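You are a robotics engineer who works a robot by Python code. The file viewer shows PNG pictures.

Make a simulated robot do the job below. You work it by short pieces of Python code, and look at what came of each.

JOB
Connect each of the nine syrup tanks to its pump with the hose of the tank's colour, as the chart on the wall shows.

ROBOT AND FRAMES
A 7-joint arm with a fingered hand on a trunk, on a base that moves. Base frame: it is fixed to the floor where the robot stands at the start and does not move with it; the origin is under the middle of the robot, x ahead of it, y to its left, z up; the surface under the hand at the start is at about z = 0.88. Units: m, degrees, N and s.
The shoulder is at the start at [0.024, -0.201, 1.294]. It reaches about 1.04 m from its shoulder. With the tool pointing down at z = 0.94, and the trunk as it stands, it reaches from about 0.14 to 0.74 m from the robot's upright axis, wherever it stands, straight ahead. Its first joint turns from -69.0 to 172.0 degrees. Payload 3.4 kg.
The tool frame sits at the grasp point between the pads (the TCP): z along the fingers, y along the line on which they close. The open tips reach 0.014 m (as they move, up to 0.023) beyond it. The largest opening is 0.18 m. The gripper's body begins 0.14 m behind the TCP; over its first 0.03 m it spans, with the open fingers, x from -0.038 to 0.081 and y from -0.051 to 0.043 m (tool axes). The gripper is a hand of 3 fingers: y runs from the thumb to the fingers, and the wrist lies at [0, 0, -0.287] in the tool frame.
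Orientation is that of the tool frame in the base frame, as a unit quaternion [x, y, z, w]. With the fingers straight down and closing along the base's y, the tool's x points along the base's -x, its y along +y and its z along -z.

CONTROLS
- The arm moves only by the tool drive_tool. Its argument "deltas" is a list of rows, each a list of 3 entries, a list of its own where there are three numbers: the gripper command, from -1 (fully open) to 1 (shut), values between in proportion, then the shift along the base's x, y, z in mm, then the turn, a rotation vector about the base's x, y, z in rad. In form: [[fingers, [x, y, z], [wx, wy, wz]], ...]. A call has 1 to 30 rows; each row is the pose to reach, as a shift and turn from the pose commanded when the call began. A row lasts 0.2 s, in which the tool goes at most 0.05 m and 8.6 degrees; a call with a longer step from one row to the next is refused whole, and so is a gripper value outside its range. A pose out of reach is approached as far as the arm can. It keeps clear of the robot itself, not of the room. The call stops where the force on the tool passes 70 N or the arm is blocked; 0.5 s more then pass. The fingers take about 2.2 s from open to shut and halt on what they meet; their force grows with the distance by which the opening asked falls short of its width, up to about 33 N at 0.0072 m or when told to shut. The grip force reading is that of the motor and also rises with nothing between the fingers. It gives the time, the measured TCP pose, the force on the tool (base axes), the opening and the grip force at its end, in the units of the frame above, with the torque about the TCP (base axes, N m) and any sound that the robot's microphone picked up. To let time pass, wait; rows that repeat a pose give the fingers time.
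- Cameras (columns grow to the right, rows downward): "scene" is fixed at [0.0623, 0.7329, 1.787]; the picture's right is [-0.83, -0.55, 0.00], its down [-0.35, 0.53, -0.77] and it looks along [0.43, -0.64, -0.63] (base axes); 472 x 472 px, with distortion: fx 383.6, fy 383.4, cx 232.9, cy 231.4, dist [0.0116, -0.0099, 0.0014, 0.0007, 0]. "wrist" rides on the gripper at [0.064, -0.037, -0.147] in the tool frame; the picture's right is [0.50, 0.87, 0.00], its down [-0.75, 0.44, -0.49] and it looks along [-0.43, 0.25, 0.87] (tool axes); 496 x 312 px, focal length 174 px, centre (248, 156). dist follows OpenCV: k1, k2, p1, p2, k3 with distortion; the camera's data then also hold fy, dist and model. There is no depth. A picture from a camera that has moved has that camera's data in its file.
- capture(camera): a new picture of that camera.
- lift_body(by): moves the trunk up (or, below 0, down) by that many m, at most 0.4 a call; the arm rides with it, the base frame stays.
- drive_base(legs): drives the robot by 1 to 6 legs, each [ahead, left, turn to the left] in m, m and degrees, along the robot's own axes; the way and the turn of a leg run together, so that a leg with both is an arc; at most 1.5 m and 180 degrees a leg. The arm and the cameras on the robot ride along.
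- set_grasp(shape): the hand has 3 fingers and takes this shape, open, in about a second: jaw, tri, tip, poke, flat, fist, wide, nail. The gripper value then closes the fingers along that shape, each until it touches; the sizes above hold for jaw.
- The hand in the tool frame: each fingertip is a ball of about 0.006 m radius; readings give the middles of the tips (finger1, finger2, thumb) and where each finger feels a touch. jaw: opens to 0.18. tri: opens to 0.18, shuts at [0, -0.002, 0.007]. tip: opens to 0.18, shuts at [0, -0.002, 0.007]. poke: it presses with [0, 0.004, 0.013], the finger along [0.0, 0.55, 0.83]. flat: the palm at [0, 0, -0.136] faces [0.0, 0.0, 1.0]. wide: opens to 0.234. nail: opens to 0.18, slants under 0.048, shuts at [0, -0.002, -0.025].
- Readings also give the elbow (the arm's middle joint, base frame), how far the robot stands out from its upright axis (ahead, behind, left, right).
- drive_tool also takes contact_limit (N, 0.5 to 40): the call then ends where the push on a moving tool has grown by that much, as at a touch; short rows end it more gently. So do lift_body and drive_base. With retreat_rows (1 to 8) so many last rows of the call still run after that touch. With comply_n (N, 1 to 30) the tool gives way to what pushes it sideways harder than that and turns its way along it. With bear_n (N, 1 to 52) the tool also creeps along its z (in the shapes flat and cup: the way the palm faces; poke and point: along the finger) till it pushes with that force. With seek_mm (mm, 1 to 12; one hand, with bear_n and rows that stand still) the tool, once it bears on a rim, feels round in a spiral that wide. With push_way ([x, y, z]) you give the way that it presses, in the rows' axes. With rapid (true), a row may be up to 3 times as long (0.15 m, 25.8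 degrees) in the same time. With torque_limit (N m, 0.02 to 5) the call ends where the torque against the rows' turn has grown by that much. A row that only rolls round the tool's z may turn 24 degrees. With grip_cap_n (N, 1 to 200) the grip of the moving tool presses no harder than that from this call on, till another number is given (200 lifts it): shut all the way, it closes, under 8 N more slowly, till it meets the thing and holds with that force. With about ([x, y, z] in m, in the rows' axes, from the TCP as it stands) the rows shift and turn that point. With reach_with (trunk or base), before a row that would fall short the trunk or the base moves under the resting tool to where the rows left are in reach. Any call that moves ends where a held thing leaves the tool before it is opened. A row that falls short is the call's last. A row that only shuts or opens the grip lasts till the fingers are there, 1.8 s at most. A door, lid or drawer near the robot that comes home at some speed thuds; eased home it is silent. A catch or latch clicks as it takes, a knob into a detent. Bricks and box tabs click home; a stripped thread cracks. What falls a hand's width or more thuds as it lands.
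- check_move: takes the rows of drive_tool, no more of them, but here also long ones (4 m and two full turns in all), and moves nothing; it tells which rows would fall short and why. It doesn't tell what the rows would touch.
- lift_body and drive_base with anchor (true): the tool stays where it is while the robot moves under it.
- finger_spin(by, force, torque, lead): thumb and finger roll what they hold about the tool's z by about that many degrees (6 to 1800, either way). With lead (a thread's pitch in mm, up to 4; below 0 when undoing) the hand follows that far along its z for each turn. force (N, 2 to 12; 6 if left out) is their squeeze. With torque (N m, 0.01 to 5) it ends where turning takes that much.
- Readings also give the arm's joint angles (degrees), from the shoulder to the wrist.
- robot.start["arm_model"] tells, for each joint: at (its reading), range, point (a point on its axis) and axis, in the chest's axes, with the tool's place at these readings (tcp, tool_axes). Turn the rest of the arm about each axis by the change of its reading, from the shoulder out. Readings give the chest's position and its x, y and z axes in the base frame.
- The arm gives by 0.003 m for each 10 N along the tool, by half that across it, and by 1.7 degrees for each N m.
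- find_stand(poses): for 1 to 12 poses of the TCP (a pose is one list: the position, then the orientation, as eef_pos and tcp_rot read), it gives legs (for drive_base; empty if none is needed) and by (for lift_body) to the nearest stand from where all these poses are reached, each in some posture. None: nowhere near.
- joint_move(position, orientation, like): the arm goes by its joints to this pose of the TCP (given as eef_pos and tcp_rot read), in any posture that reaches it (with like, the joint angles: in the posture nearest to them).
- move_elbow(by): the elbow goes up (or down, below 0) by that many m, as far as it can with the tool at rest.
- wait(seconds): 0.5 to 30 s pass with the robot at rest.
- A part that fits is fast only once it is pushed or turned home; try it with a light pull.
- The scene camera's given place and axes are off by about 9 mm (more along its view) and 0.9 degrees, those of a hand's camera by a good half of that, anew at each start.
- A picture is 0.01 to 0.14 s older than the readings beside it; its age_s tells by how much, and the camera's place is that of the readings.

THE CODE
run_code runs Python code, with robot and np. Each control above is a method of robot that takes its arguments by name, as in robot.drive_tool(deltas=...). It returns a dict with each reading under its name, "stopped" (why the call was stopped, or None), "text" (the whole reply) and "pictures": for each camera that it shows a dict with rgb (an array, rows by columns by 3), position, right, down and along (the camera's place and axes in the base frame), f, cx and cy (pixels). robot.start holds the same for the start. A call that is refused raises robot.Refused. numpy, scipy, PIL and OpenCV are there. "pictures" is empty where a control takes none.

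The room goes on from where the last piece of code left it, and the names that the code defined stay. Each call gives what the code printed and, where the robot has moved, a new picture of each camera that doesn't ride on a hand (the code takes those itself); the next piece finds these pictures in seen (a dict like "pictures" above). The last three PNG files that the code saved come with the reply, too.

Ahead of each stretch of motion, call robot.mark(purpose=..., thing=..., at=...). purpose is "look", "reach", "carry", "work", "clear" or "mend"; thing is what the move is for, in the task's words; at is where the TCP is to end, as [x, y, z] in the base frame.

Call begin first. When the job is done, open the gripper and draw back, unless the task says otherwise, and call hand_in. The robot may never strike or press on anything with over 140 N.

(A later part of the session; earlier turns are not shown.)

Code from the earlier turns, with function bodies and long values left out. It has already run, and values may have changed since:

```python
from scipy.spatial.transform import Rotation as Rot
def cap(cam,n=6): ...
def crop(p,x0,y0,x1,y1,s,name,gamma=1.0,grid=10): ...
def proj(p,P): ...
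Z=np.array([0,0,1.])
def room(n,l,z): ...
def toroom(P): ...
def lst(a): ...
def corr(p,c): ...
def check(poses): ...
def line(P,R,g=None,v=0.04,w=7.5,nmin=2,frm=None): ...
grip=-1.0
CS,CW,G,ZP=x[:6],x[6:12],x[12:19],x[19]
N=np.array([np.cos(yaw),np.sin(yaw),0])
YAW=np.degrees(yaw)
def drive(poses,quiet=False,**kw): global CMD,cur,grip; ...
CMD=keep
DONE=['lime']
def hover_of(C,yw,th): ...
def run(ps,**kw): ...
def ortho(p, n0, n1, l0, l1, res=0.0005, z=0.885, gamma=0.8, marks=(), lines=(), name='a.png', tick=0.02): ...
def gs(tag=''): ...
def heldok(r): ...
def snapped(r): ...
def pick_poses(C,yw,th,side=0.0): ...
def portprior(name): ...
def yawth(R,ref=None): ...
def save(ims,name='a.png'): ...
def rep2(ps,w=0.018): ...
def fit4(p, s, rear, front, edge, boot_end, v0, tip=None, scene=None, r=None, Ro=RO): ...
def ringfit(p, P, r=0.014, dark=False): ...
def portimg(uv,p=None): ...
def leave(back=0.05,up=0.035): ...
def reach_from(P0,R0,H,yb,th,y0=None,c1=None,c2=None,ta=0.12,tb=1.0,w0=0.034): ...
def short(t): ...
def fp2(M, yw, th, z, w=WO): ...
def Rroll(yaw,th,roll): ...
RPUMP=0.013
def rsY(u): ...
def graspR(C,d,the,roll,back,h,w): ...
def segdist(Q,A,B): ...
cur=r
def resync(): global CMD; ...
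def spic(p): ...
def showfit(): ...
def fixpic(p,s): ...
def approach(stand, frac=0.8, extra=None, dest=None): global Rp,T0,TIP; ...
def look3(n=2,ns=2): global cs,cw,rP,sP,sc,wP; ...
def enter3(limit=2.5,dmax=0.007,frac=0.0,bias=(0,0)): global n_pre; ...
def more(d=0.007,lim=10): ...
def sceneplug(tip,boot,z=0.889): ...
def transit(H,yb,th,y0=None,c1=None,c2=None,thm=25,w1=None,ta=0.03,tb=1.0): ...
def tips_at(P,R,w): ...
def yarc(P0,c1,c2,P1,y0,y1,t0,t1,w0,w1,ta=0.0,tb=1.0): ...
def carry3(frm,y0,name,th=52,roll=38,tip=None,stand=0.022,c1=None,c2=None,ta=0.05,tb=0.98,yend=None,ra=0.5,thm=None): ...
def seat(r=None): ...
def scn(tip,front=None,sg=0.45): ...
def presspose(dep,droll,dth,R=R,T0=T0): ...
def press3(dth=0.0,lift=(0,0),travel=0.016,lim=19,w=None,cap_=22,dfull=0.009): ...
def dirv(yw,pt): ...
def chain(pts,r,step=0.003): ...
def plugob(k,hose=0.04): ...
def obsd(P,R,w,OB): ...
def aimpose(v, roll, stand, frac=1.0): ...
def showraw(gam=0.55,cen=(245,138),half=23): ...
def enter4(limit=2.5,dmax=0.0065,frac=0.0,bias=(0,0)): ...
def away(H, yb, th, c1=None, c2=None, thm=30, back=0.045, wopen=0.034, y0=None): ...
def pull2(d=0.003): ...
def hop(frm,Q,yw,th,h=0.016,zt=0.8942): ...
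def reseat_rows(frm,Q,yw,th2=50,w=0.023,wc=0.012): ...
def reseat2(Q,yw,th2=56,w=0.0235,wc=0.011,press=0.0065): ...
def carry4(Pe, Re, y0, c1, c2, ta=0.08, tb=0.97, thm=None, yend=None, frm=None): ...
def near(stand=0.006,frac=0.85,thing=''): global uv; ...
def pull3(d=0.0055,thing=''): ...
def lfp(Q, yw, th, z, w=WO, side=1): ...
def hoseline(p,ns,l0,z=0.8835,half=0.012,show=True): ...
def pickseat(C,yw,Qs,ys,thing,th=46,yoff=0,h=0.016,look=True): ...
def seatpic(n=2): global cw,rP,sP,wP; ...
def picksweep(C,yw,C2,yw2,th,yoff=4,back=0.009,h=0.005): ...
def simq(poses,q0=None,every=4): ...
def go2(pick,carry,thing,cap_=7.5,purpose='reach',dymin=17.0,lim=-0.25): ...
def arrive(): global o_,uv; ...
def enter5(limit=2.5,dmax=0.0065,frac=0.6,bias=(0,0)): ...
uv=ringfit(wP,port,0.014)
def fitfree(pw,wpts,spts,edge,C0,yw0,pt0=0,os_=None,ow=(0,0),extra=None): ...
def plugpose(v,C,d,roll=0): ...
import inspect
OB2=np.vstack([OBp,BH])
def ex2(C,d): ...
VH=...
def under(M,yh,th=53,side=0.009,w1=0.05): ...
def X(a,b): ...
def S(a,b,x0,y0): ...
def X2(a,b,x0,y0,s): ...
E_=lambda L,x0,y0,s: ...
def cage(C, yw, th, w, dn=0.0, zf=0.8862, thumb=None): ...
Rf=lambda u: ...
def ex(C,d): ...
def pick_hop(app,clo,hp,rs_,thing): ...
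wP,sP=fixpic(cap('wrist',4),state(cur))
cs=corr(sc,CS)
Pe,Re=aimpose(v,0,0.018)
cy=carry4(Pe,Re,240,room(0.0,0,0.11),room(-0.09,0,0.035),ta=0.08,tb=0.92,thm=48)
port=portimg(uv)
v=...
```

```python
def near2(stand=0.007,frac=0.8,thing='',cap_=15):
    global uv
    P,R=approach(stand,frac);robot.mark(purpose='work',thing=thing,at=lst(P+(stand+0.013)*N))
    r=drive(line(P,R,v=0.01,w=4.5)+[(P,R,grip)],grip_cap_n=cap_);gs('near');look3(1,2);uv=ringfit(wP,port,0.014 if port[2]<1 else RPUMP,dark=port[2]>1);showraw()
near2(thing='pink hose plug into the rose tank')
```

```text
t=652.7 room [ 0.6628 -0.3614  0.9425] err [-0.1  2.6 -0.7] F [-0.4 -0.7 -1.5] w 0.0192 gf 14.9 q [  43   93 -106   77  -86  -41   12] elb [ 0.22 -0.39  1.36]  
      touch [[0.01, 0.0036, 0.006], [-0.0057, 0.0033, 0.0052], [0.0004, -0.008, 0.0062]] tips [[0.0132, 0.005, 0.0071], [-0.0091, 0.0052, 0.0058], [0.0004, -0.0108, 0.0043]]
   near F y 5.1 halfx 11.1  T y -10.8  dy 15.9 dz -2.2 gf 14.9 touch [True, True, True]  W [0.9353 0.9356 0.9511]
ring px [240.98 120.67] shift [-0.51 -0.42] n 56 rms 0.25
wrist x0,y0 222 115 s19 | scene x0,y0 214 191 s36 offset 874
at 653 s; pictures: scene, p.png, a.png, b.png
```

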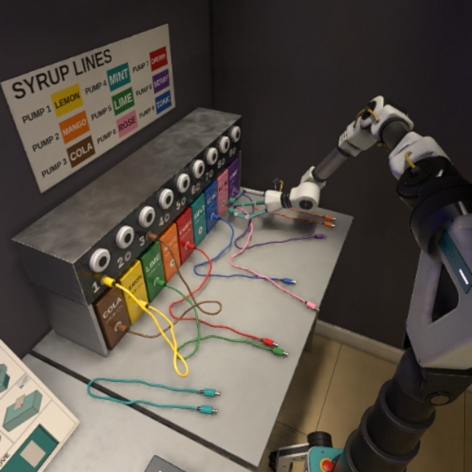

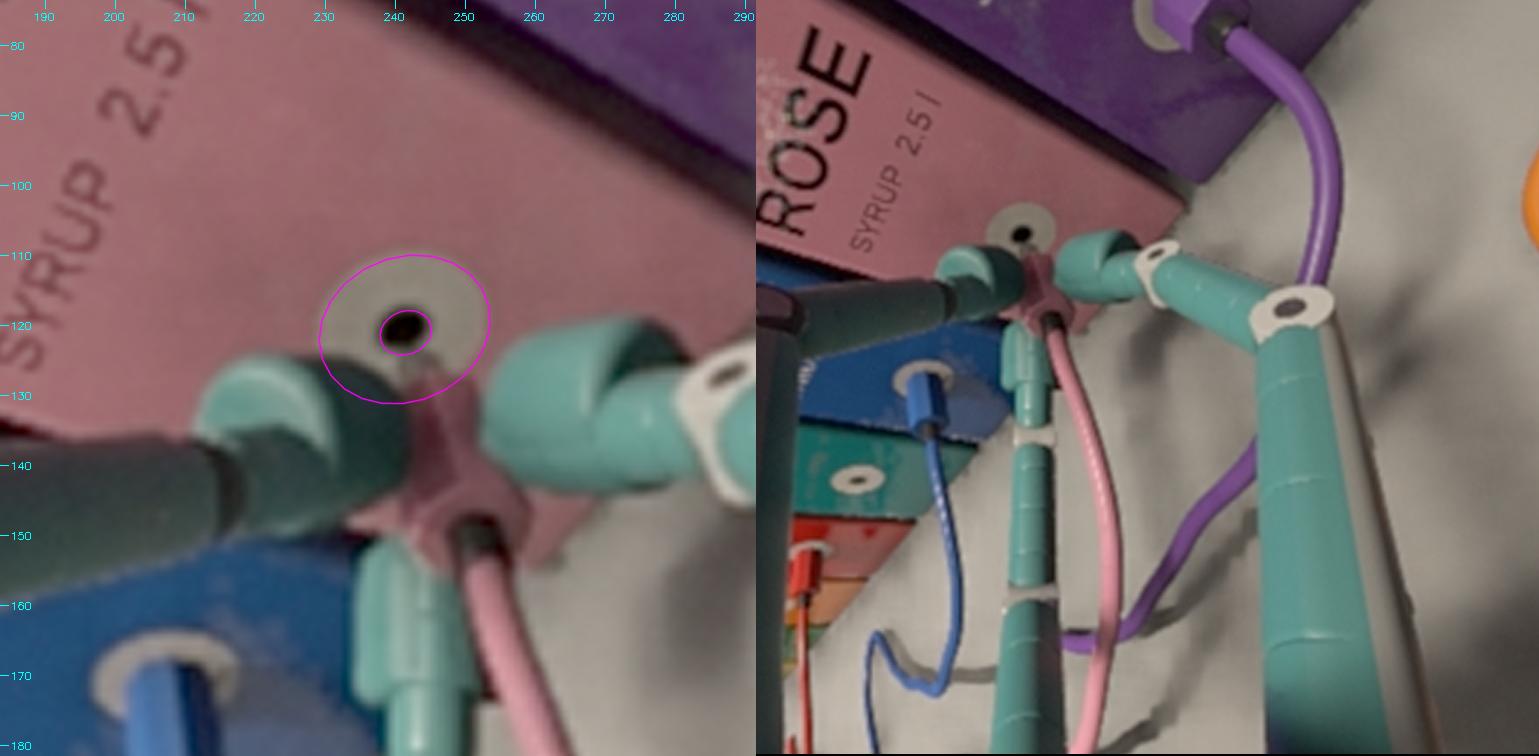

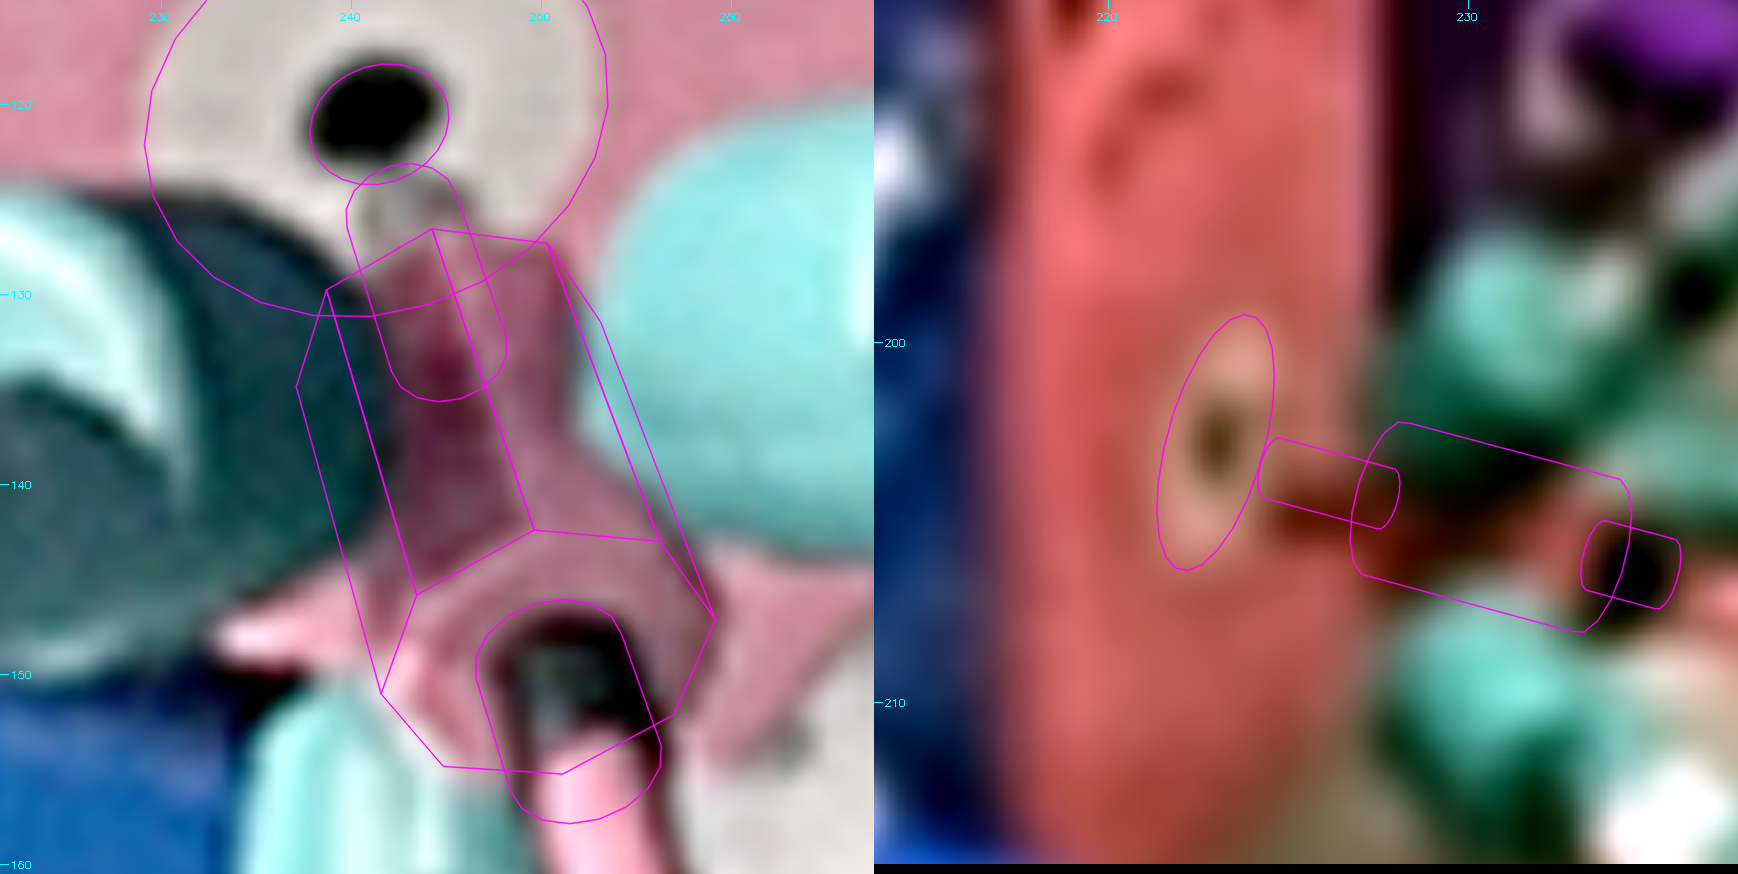

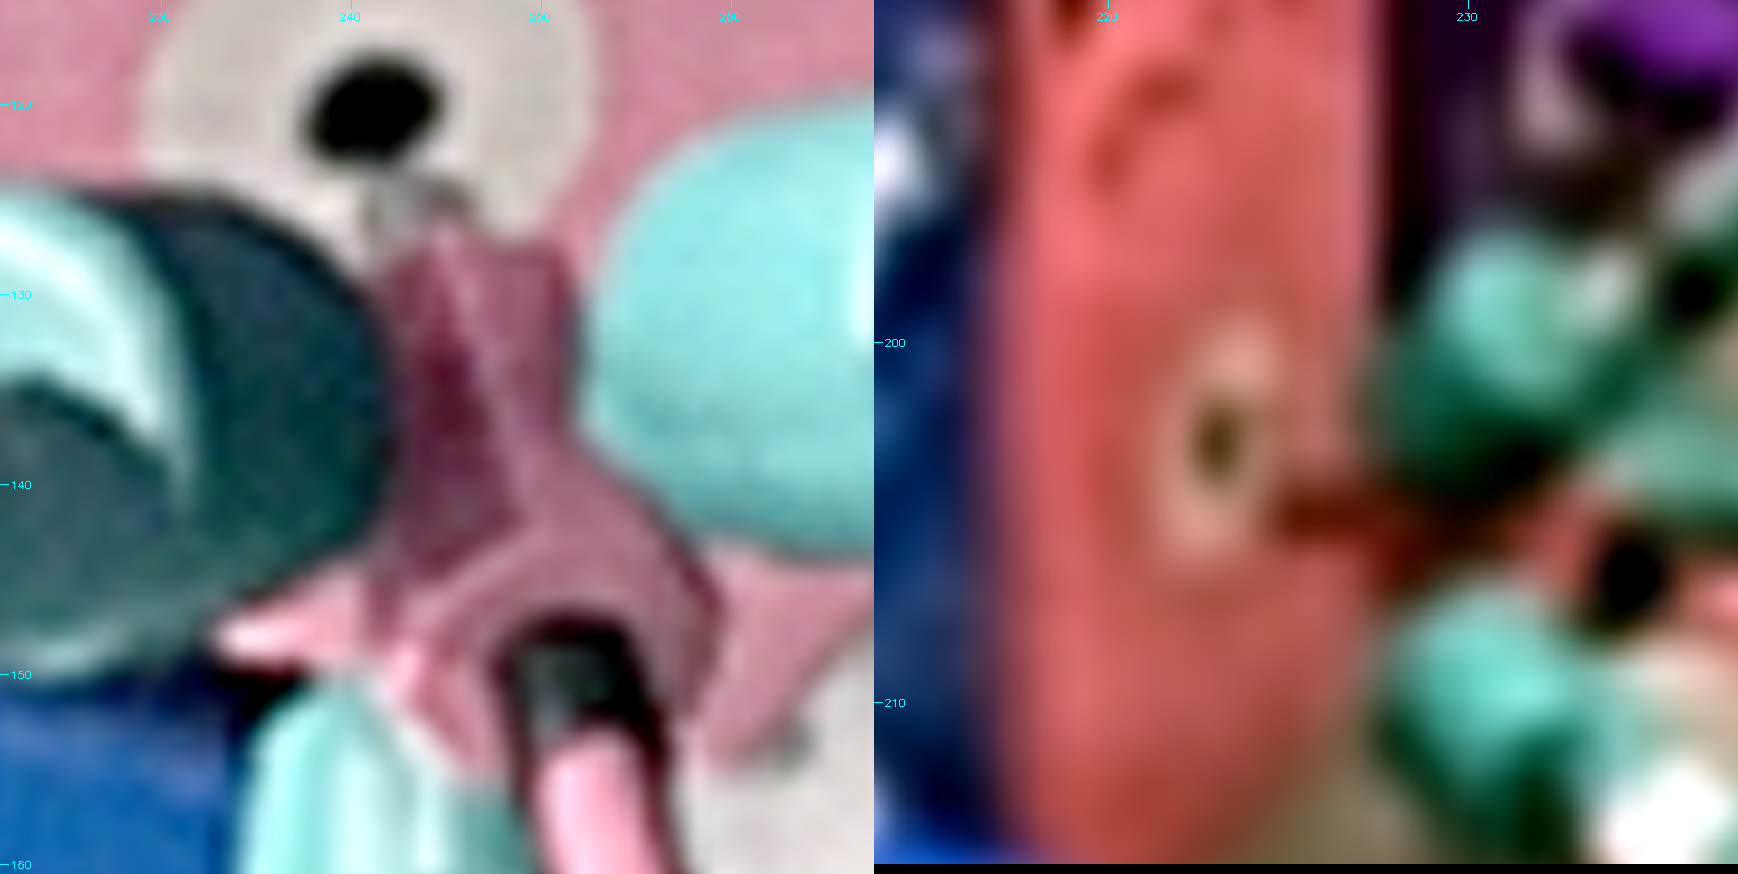

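```python
port=portimg(uv);o_=np.array((223.0,202.8))-proj(cs,port)[0]
v=fit4(wP,sP,{0:X(420,603),1:X(540,530),3:X(725,615)},{2:X(558,242)},[X(*e) for e in[(368,580),(372,650),(415,730),(470,778),(585,290),(705,690),(690,545)]],X(595,752),v,tip=X(420,222),scene=scn(S(1285,490,214,191),sg=0.5))
robot.mark(purpose='work',thing='pink hose plug into the rose tank',at=lst(CMD['P']+0.021*N))
dep=enter4(frac=0.5)
look3(1,1)
```

```text
v [  0.0021   0.       0.0078  71.7064   6.4403 -17.5939] sd [0.4 0.3 1.1 0.7 0.7 1.8] 
res [ 0.1 -0.1 -0.6  0.4 -0.   0.2 -0.3  0.9 -0.9  0.9  0.5  0.7 -0.3  0.8 -0.9 -0.   1.4 -0.   0.1 -1.  -0.1 -0.9 -0.8  0.3  1.1]
along [-1.1 -4.9 -0.2] above [-4.5 -4.3 11.4] side [ 10.1 -12.   -2.9] tip px [243.6 126.2] dir [ 0.999 -0.007 -0.041] tip rel [-6.9  1.7 -2.8]
t=654.4 room [ 0.674  -0.3642  0.9436] err [ 1.2 -0.1 -0.9] F [ 0.2 -0.1  0.2] w 0.0181 gf 15.1 q [  43   92 -105   75  -86  -42   13] elb [ 0.22 -0.39  1.36] STOP stopped in row 5: the force on the tool changed by as much as was asked; th 
      touch [[0.0104, 0.0053, 0.0056], [-0.0064, 0.0032, 0.005], [0.0007, -0.0068, 0.0072]] tips [[0.013, 0.0057, 0.0058], [-0.0091, 0.0052, 0.0058], [-0.0001, -0.0111, 0.0058]]
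in [ 4.2 -1.1 -0.7]
   entered F y 5.5 halfx 11.1  T y -11.1  dy 16.6 dz 0.0 gf 15.1 touch [True, True, True]  W [0.9363 0.9368 0.9522]
at 654 s; pictures: scene, p.png, a.png
```

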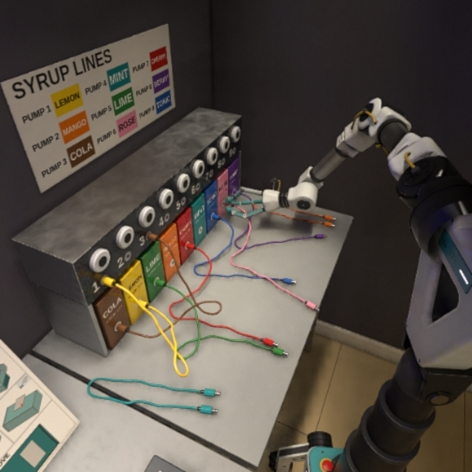

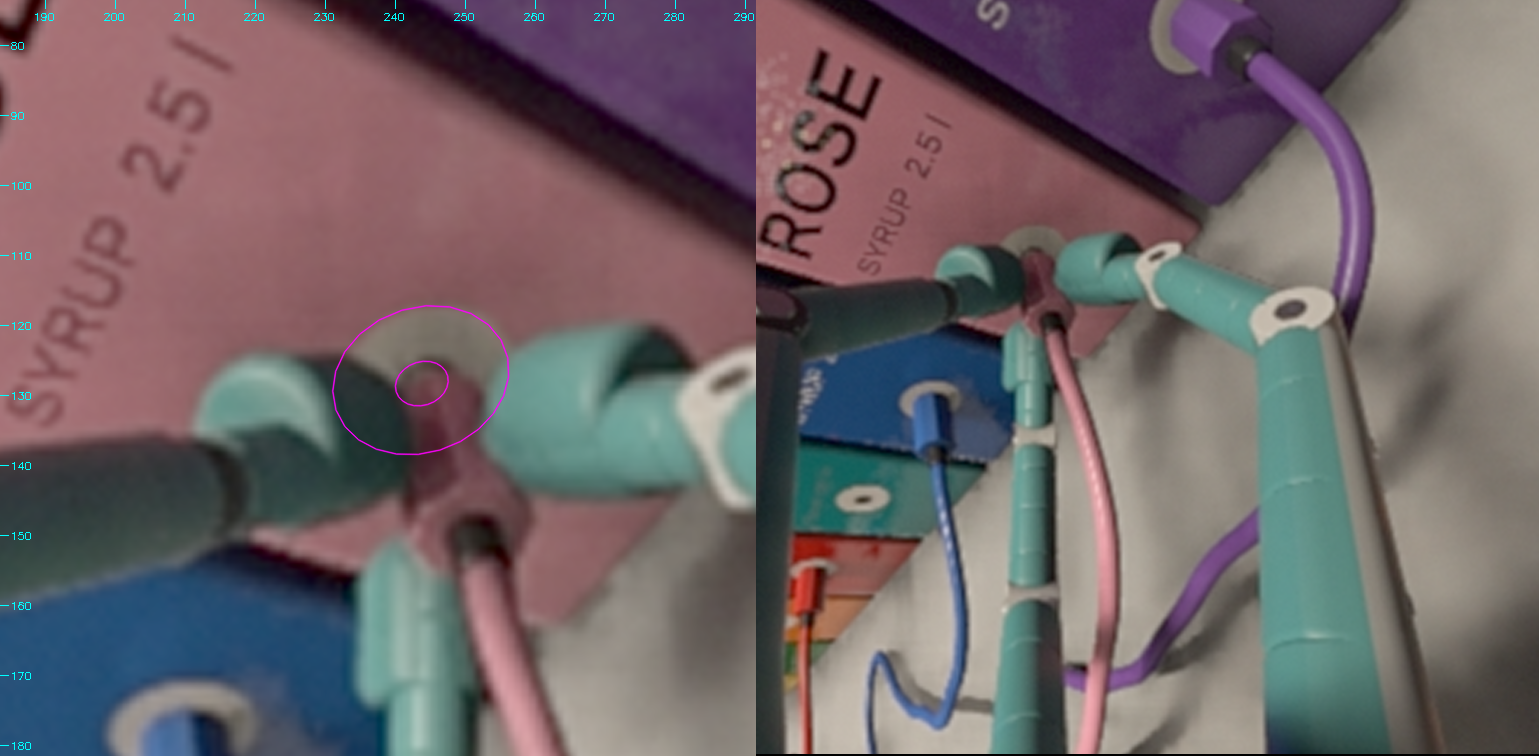

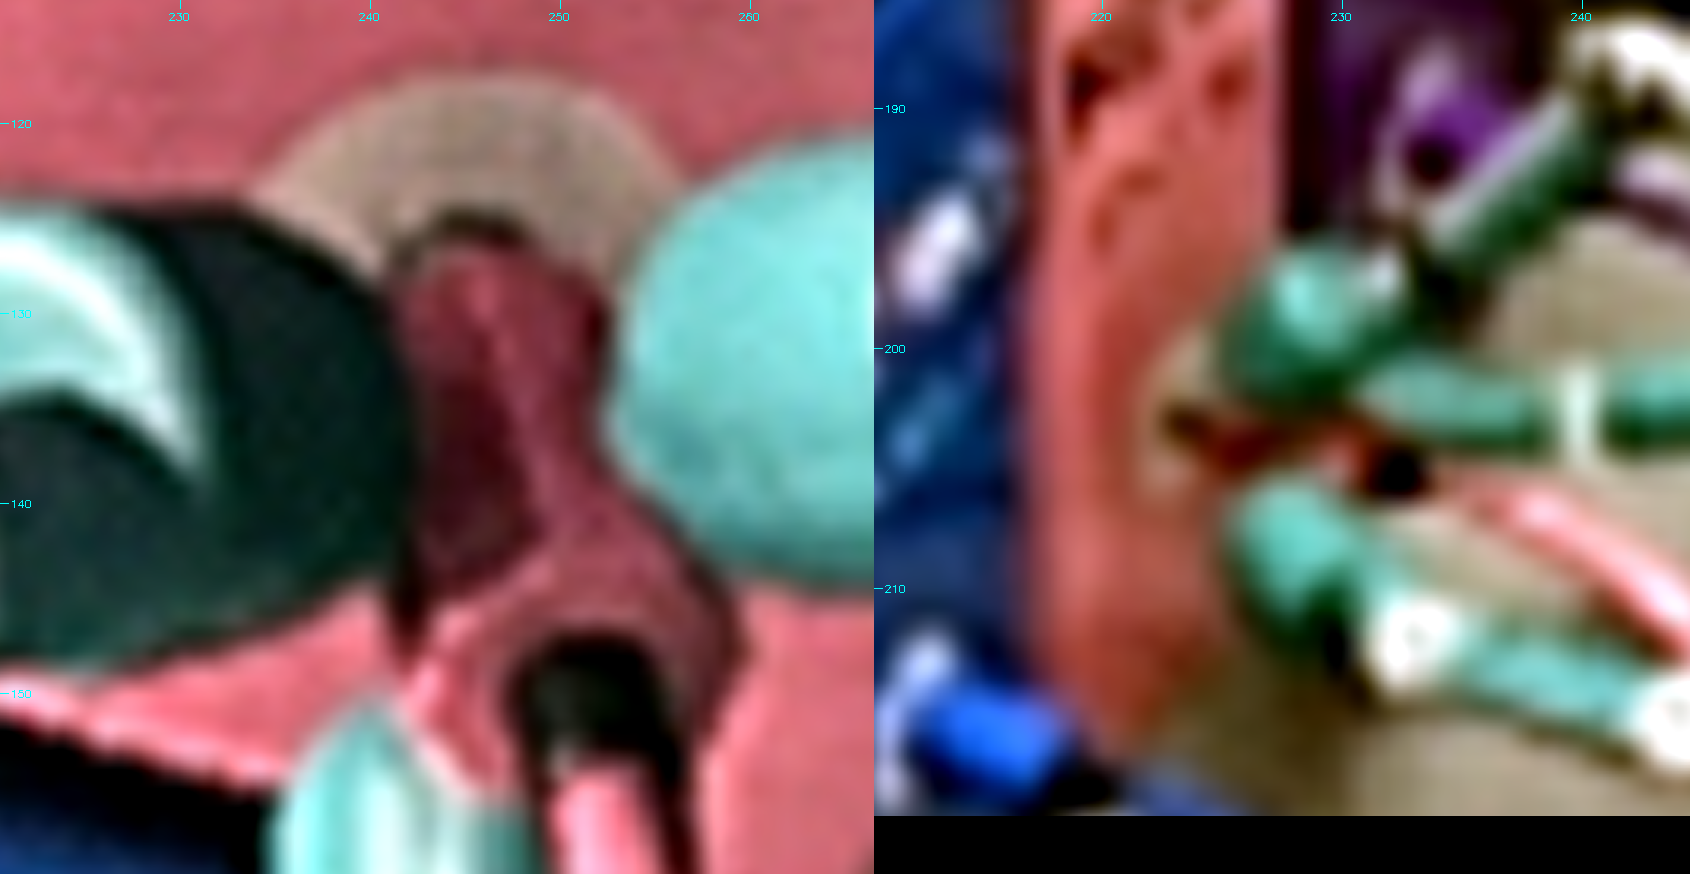

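```python
def home(thing,lift=(0,0),cap_=21):
    r=press3(dth=0,lift=lift,travel=0.021,lim=21,w=0.011,cap_=cap_);sn=snapped(r)
    if not sn and heldok(r):
        r=more();sn=snapped(r);print(r.get('heard'))
    if sn: pull3(thing=thing);gs('pulled')
    look3(1,2);return sn
home('pink plug in the rose tank')
```

```text
clear [[0.0112, 0.1365], [0.0089, 0.1357], [0.0059, 0.1346], [0.0029, 0.1336], [-0.0001, 0.1327]]
t=656.7 room [ 0.6855 -0.364   0.9452] err [-8.3  0.1  0.7] F [-16.3   0.8   0.4] w 0.0188 gf 20.8 q [  43   90 -104   73  -88  -39   15] elb [ 0.23 -0.38  1.35]  HEARD snap
      touch [[0.0101, 0.0057, 0.0053], [-0.0062, 0.0045, 0.0049], [0.0014, -0.0052, 0.0061]] tips [[0.0116, 0.0079, 0.0049], [-0.0091, 0.006, 0.0054], [0.0004, -0.0086, 0.0049]]
fingers went [11.4  0.2  1.6] snap
   pressed F y 7.0 halfx 10.3  T y -8.6  dy 15.6 dz -0.3 gf 20.8 touch [True, True, True]  W [0.9361 0.9377 0.9517]
pull: F [ 6.2  0.1 -1.1] went back mm 2.9 None None
   pulled F y 6.7 halfx 11.1  T y -9.1  dy 15.8 dz -1.3 gf 20.9 touch [True, True, True]  W [0.9356 0.9372 0.9517]
at 658 s; pictures: scene, p.png, a.png
```

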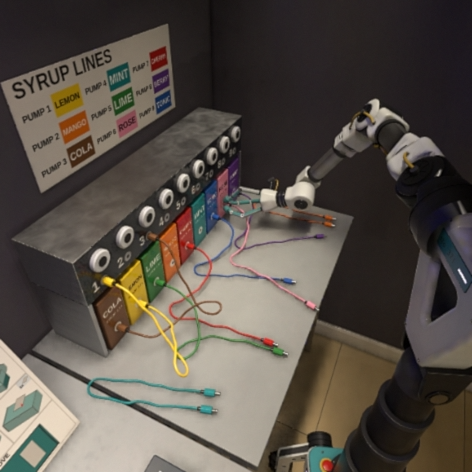

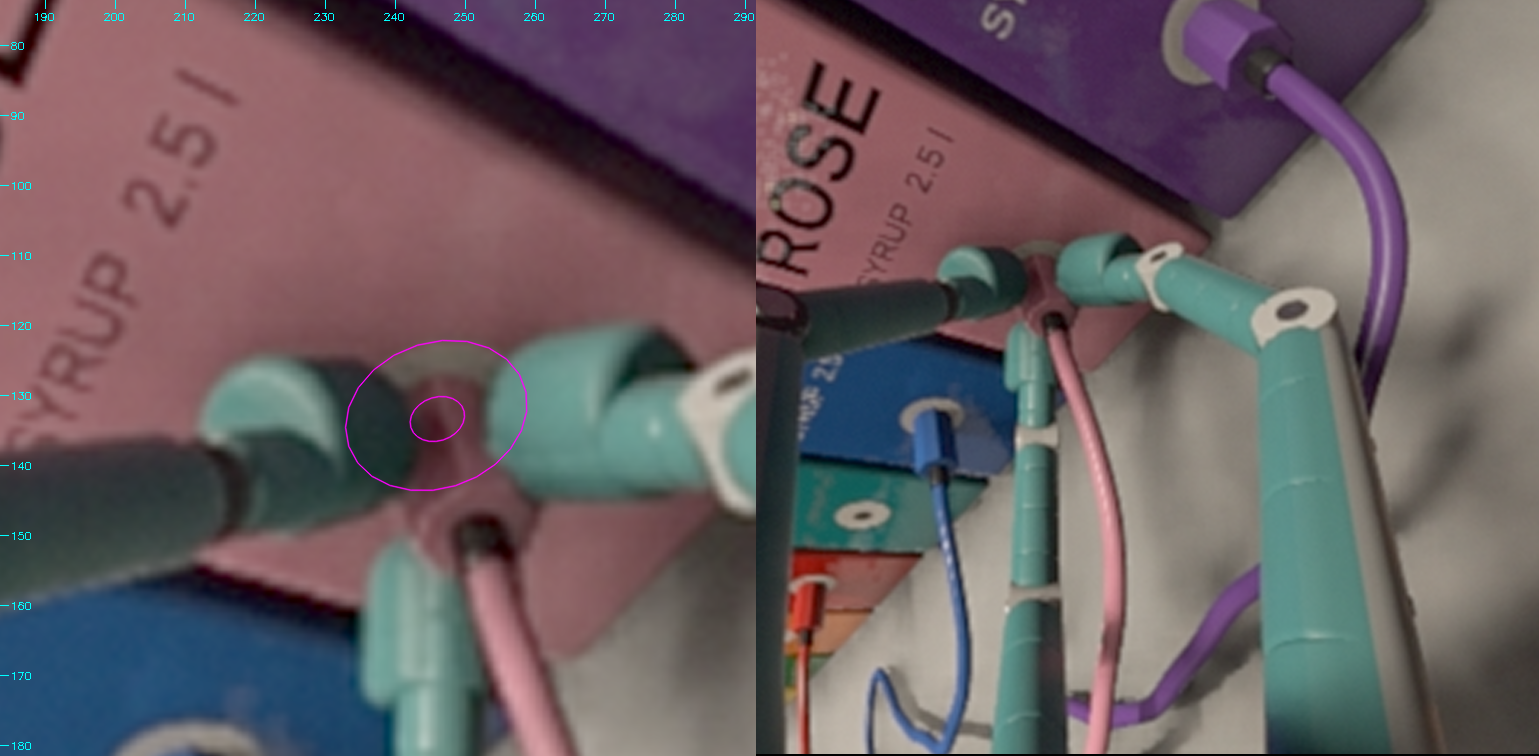

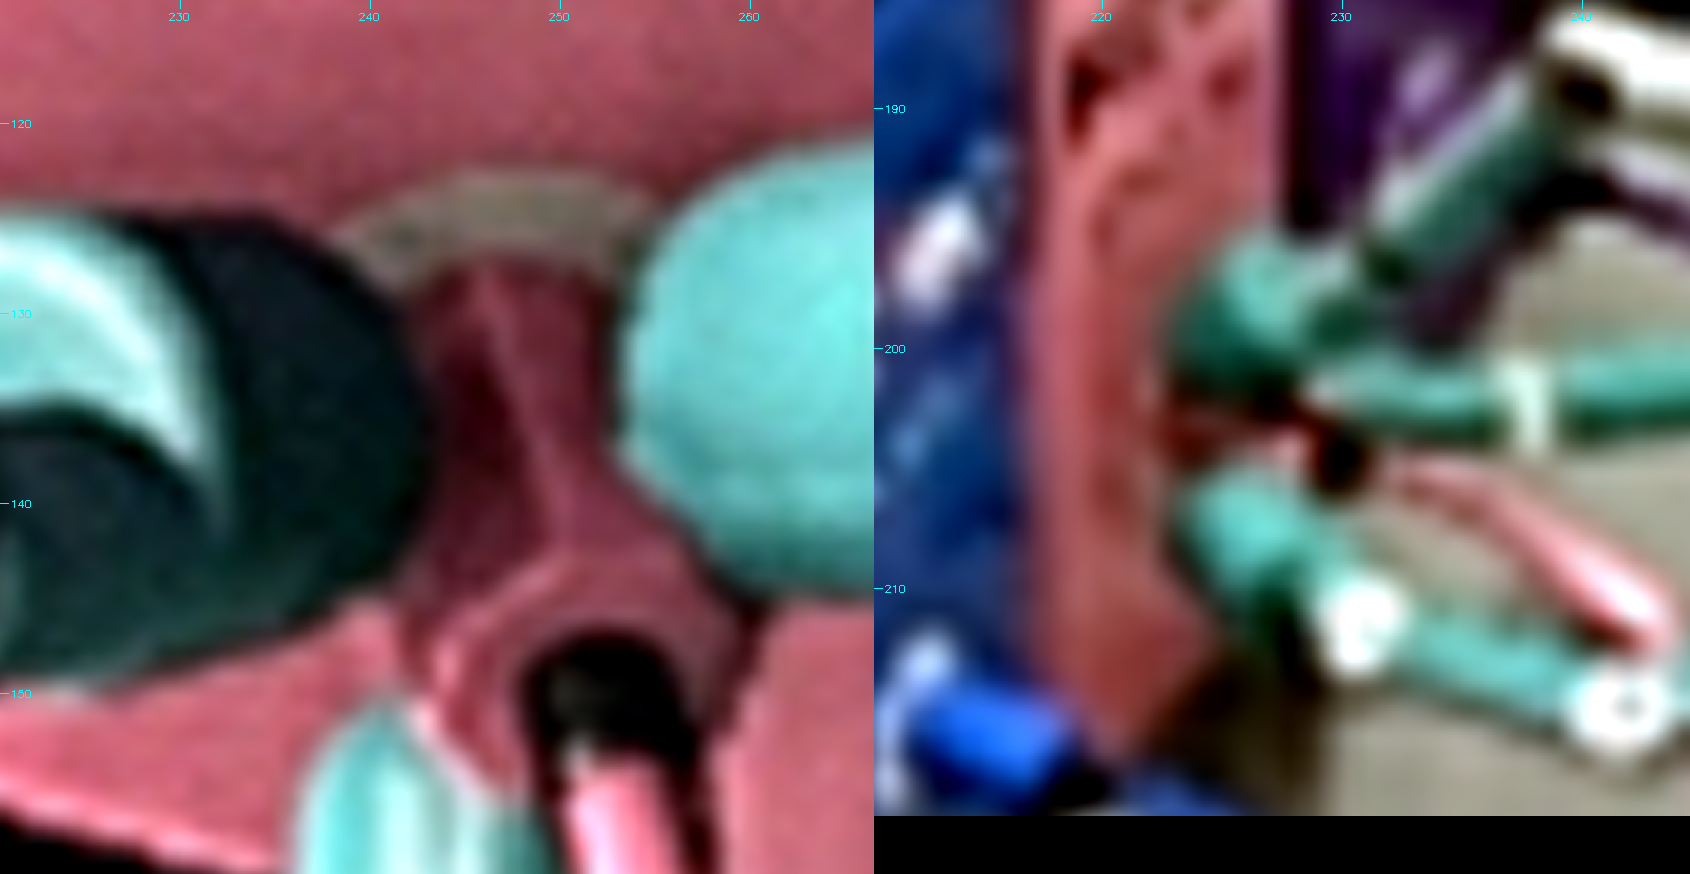

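```python
DONE.append('rose')
sc=cap('scene',8);cs=corr(sc,CS)
o=ortho(sc,0.22,0.72,-0.60,0.42,res=0.0006,z=0.885,name='o.png',tick=0.05)
save([crop(sc,60,170,370,440,5.5,None,0.8)],'a.png')
```

```text
at 658 s; pictures: o.png, a.png
```

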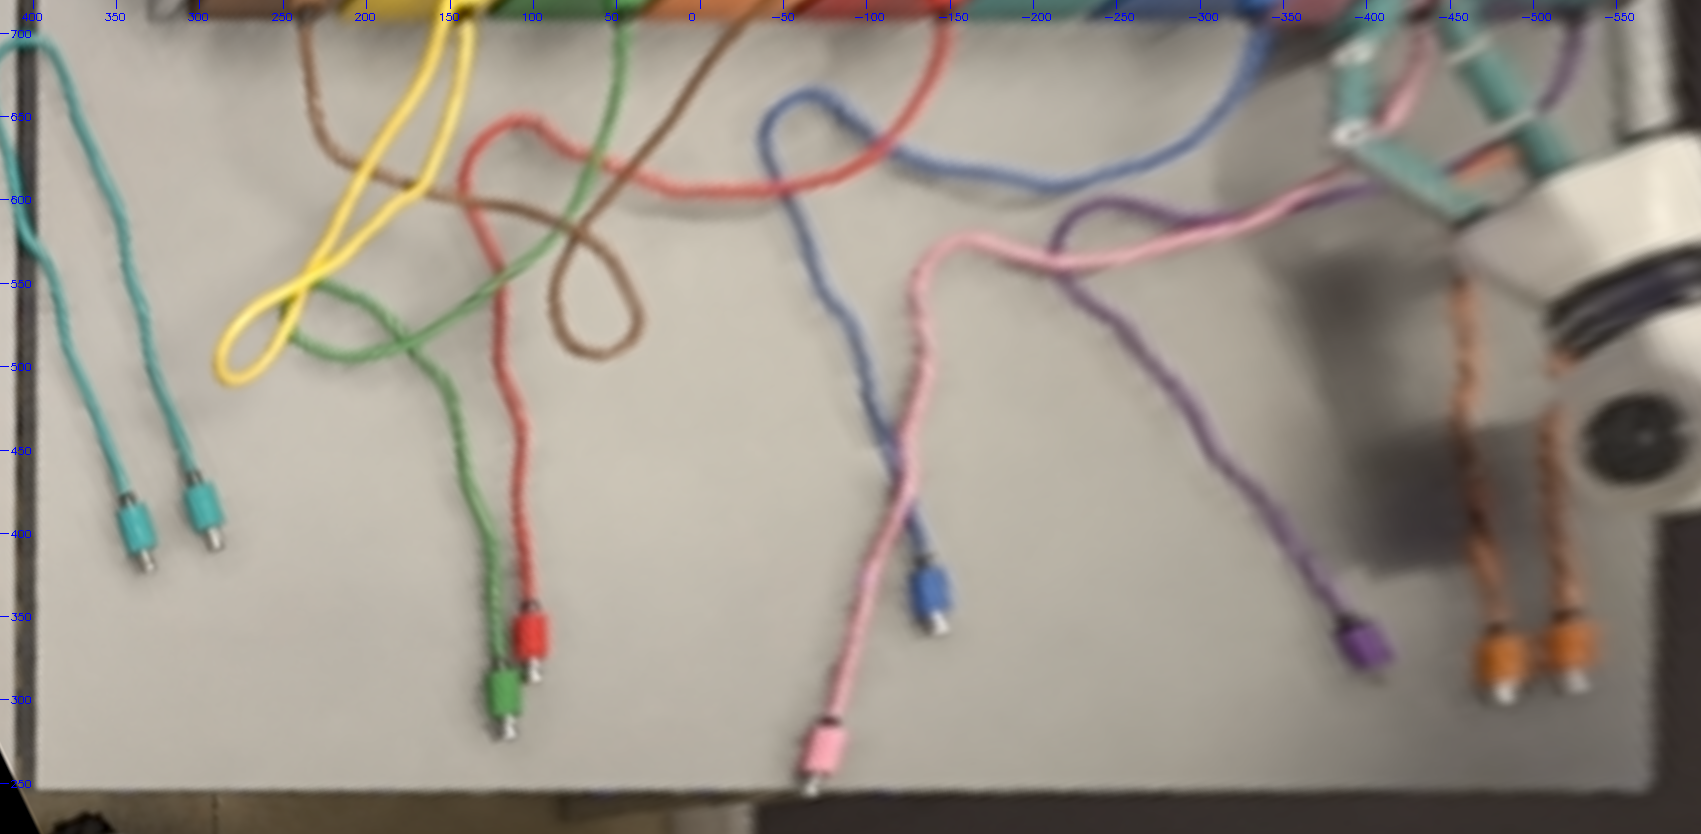

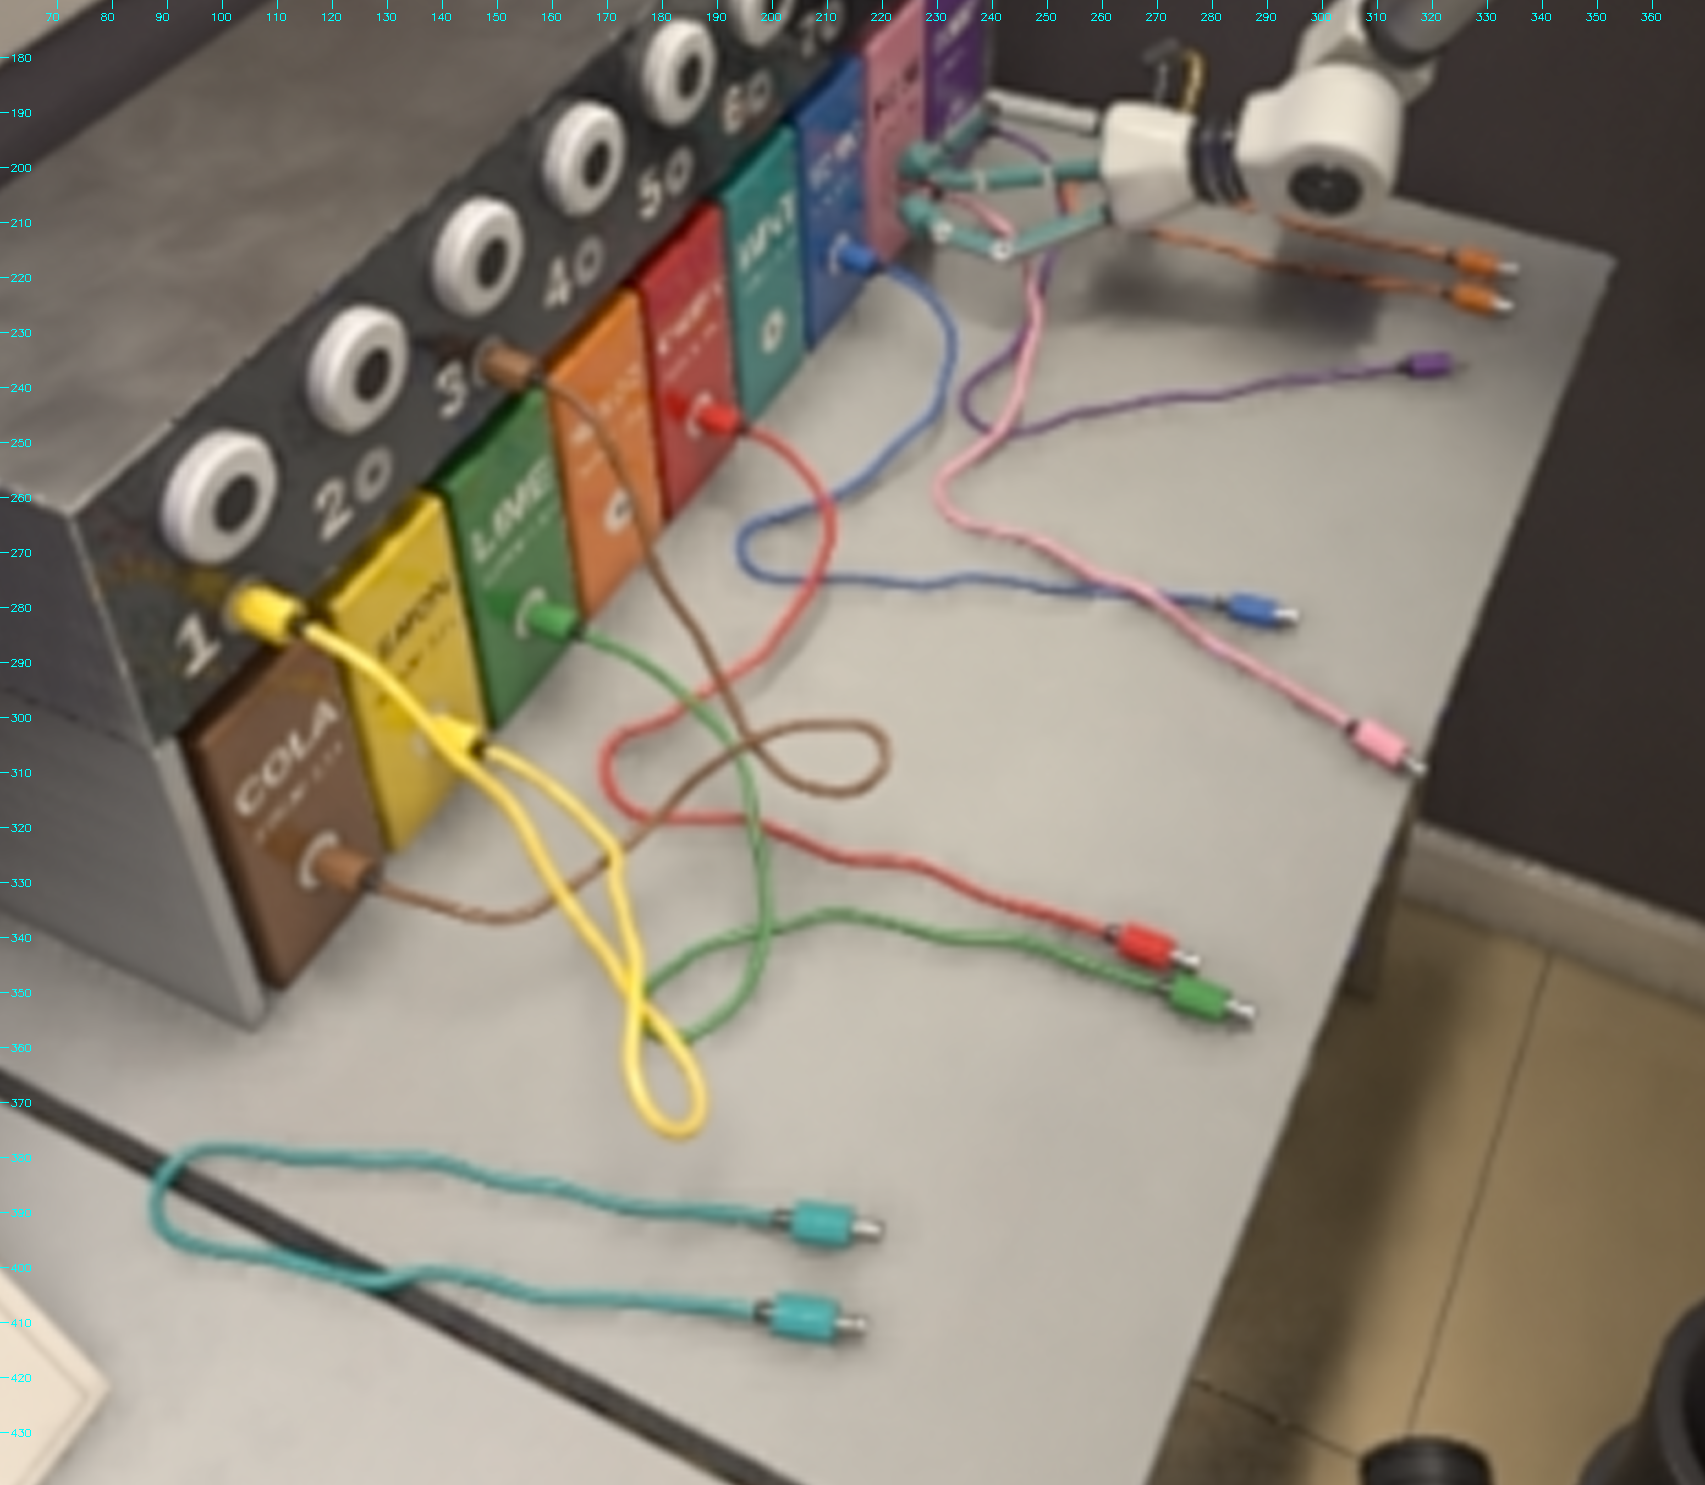

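```python
O1=room(0.322,-0.481,0.888);O2=room(0.329,-0.521,0.888)
def qof(P,R): return lst(P)+Rot.from_matrix(R).as_quat().round(4).tolist()
for C0,y_ in((O2,183+YAW),(O1,186+YAW)):
    H,RH=hover_of(C0,y_,46)
    ps=away(H,y_,46,c1=room(-0.13,0,0.06),c2=room(0.03,0,0.12),thm=25)
    rep2(ps,0.03)
    Pp,Rp_=pick_poses(C0,y_,46);ps2=ps[::3]+[ps[-1],(Pp-0.007*Z,Rp_,grip)]+reseat2(room(0.385,-0.468 if C0 is O2 else -0.515,0.888),y_)[2:3]
    print(check(ps2).split('\nfingertips')[0])
vd=np.array([0.0005,-0.002,0.010,67,3,0])
port=portprior('mango');PeT,ReT=aimpose(vd,0,-0.013)
port=portprior(2);PeP,ReP=aimpose(vd,40,-0.013);PeP2,ReP2=aimpose(vd,-40,-0.013)
Pp,Rp_=pick_poses(O2,192,46);Pr,Rr,_=reseat2(room(0.385,-0.468,0.888),192)[2]
print(robot.find_stand(poses=[qof(Pp,Rp_),qof(Pr,Rr),qof(PeT,ReT),qof(PeP,ReP),qof(PeP2,ReP2)])['text'])
```

```text
rows 37 clear face/head/table/wall [0.    0.078 0.04  0.076] | every row is in reach
would fall short: row 16 (row 16: the arm is stretched; short by 0.012 m and 2.0 degrees; the last pose is in reach with the trunk moved by -0.05 m; with reach_with the robot looks for a place from which the rows are in reach)
rows 37 clear face/head/table/wall [0.    0.08  0.04  0.121] | every row is in reach
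would fall short: row 16 (row 16: the arm is stretched; short by 0.019 m and 3.0 degrees; the last pose is in reach with the trunk moved by -0.1 m; with reach_with the robot looks for a place from which the rows are in reach)
legs: [[0.075, -0.15, 0.0]]
by: -0.1
at 658 s; pictures: scene
```

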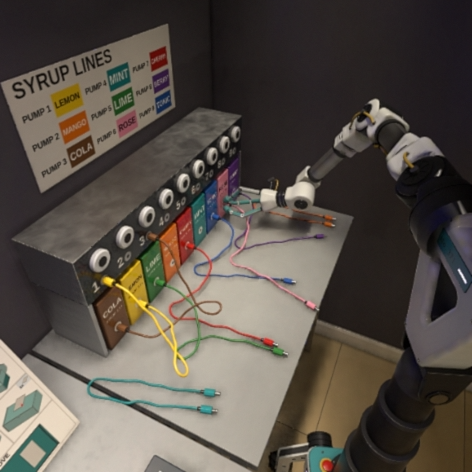

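```python
y_=183+YAW;H,RH=hover_of(O2,y_,46)
ps=away(H,y_,46,c1=room(-0.13,0,0.06),c2=room(0.03,0,0.12),thm=25)
Pp,Rp_=pick_poses(O2,y_,46);base=ps[::4]+[ps[-1],(Pp-0.007*Z,Rp_,grip)]
for n_,yy,th in((0.385,188,52),(0.385,192,50),(0.38,192,52),(0.385,195,48),(0.38,198,54)):
    t=check(base+reseat2(room(n_,-0.468,0.888),yy+YAW,th2=th)[2:3]);print(n_,yy,th,t.split('\nfingertips')[0][:150])
P,R,g=reseat2(room(0.38,-0.468,0.888),192+YAW,th2=50)[2]
port=portprior('mango');Pe,Re=aimpose(vd,0,0.018)
cy=carry4(Pe,Re,200,room(0,0.02,0.16),room(-0.16,-0.05,0.06),thm=35,frm=dict(P=P,R=R,g=grip))
print(len(cy),check(base+[(P,R,grip)]+cy[::-1][::3][::-1]).split('\nfingertips')[0])
```

```text
0.385 188 52 every row is in reach
0.385 192 50 every row is in reach
0.38 192 52 every row is in reach
0.385 195 48 every row is in reach
0.38 198 54 every row is in reach
31 every row is in reach
at 658 s; pictures: scene
```

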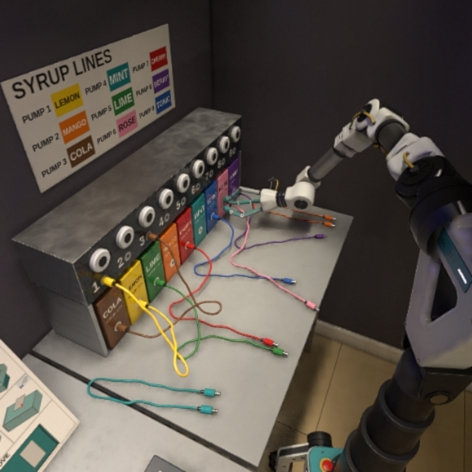

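```python
y_=187+YAW;H,RH=hover_of(O1,y_,46)
ps=away(H,y_,46,c1=room(-0.13,0,0.06),c2=room(0.03,0,0.12),thm=25)
Pp,Rp_=pick_poses(O1,y_,46);base=ps[::4]+[ps[-1],(Pp-0.007*Z,Rp_,grip)]
for n_,yy,th in((0.39,190,56),(0.39,190,52),(0.39,192,50),(0.385,190,50),(0.39,195,48)):
    t=check(base+reseat2(room(n_,-0.515,0.888),yy+YAW,th2=th)[2:3]);print(n_,yy,th,t.split('\nfingertips')[0][:190])
print(toroom(np.r_[cur['robot x, y, heading'][:2],0]),cur['stands out'],cur['trunk travel left (down, up)'])
for n in['wrist_of','basemove','stand','goto_base','bmove']: print(n,n in globals())
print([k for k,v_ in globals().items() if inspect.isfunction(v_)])
```

```text
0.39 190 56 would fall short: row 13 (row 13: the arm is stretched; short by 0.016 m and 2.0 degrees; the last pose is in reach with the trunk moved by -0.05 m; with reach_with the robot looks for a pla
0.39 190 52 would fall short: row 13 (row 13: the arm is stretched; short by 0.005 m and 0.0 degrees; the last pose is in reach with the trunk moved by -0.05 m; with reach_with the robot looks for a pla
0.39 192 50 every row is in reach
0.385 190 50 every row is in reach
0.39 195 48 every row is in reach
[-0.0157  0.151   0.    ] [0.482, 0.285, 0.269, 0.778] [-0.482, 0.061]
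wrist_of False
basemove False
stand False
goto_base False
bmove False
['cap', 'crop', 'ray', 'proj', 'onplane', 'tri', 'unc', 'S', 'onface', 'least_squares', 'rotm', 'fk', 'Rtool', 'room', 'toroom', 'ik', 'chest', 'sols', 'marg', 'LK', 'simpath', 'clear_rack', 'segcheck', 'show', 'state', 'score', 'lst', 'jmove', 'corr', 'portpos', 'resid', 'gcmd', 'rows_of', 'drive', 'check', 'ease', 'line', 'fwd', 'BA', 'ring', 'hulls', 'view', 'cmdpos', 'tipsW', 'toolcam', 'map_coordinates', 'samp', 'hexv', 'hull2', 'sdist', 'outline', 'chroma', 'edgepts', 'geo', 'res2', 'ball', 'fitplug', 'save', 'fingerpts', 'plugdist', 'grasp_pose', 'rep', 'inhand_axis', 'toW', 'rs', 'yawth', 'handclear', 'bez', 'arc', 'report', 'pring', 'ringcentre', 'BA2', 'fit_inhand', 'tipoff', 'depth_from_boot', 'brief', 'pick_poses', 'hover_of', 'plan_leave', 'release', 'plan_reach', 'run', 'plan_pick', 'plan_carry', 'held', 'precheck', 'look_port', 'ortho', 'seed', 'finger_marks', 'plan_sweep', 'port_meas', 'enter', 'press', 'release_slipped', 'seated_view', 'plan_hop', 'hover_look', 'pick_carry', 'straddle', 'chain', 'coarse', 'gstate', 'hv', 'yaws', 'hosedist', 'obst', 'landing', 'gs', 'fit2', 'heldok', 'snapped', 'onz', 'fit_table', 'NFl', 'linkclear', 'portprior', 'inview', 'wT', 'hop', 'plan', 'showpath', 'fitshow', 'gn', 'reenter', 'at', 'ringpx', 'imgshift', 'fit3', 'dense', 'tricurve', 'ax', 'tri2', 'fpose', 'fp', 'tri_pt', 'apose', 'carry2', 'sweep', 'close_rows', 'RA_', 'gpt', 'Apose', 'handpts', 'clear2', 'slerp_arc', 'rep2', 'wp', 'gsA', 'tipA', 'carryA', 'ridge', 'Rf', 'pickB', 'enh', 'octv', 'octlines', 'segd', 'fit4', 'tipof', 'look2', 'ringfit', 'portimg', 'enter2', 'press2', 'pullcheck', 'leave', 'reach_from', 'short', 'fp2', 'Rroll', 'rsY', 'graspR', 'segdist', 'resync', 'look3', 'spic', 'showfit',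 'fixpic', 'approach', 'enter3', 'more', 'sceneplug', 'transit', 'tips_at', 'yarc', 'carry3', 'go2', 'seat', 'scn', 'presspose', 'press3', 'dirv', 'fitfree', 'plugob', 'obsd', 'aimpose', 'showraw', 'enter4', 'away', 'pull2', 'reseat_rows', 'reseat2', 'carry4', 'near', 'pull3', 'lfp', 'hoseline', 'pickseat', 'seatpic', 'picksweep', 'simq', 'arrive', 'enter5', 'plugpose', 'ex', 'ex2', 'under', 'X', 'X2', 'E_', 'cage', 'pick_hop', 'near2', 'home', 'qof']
at 658 s; pictures: scene
```

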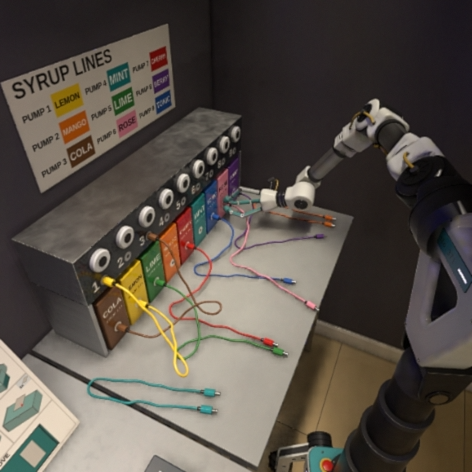

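```python
sh=room(0.01,-0.085,0)
y_=187+YAW;H,RH=hover_of(O1,y_,46);H=H+0.006*Z
ps=away(H-sh,y_,46,c1=room(-0.14,0,0.06),c2=room(0.03,0,0.11),thm=25)
rep2(ps,0.03)
print([np.round(toroom(P),3).tolist() for P,R,g in ps[:14:2]])
robot.mark(purpose='clear',thing='pink plug in the rose tank',at=lst(ps[7][0]))
r=run(ps[:8]);
```

```text
rows 37 clear face/head/table/wall [0.    0.09  0.042 0.186] | every row is in reach
[[0.683, -0.364, 0.945], [0.671, -0.365, 0.948], [0.663, -0.365, 0.952], [0.639, -0.366, 0.962], [0.611, -0.367, 0.973], [0.583, -0.368, 0.983], [0.554, -0.37, 0.992]]
t=660.4 room [ 0.6243 -0.3675  0.968 ] err [-1.  -1.3  0.8] F [ 0.7 -0.6  0.4] w 0.034 gf 0.1 q [  41  100 -105   90  -74  -39    0] elb [ 0.19 -0.4   1.4 ]
at 660 s; pictures: scene
```

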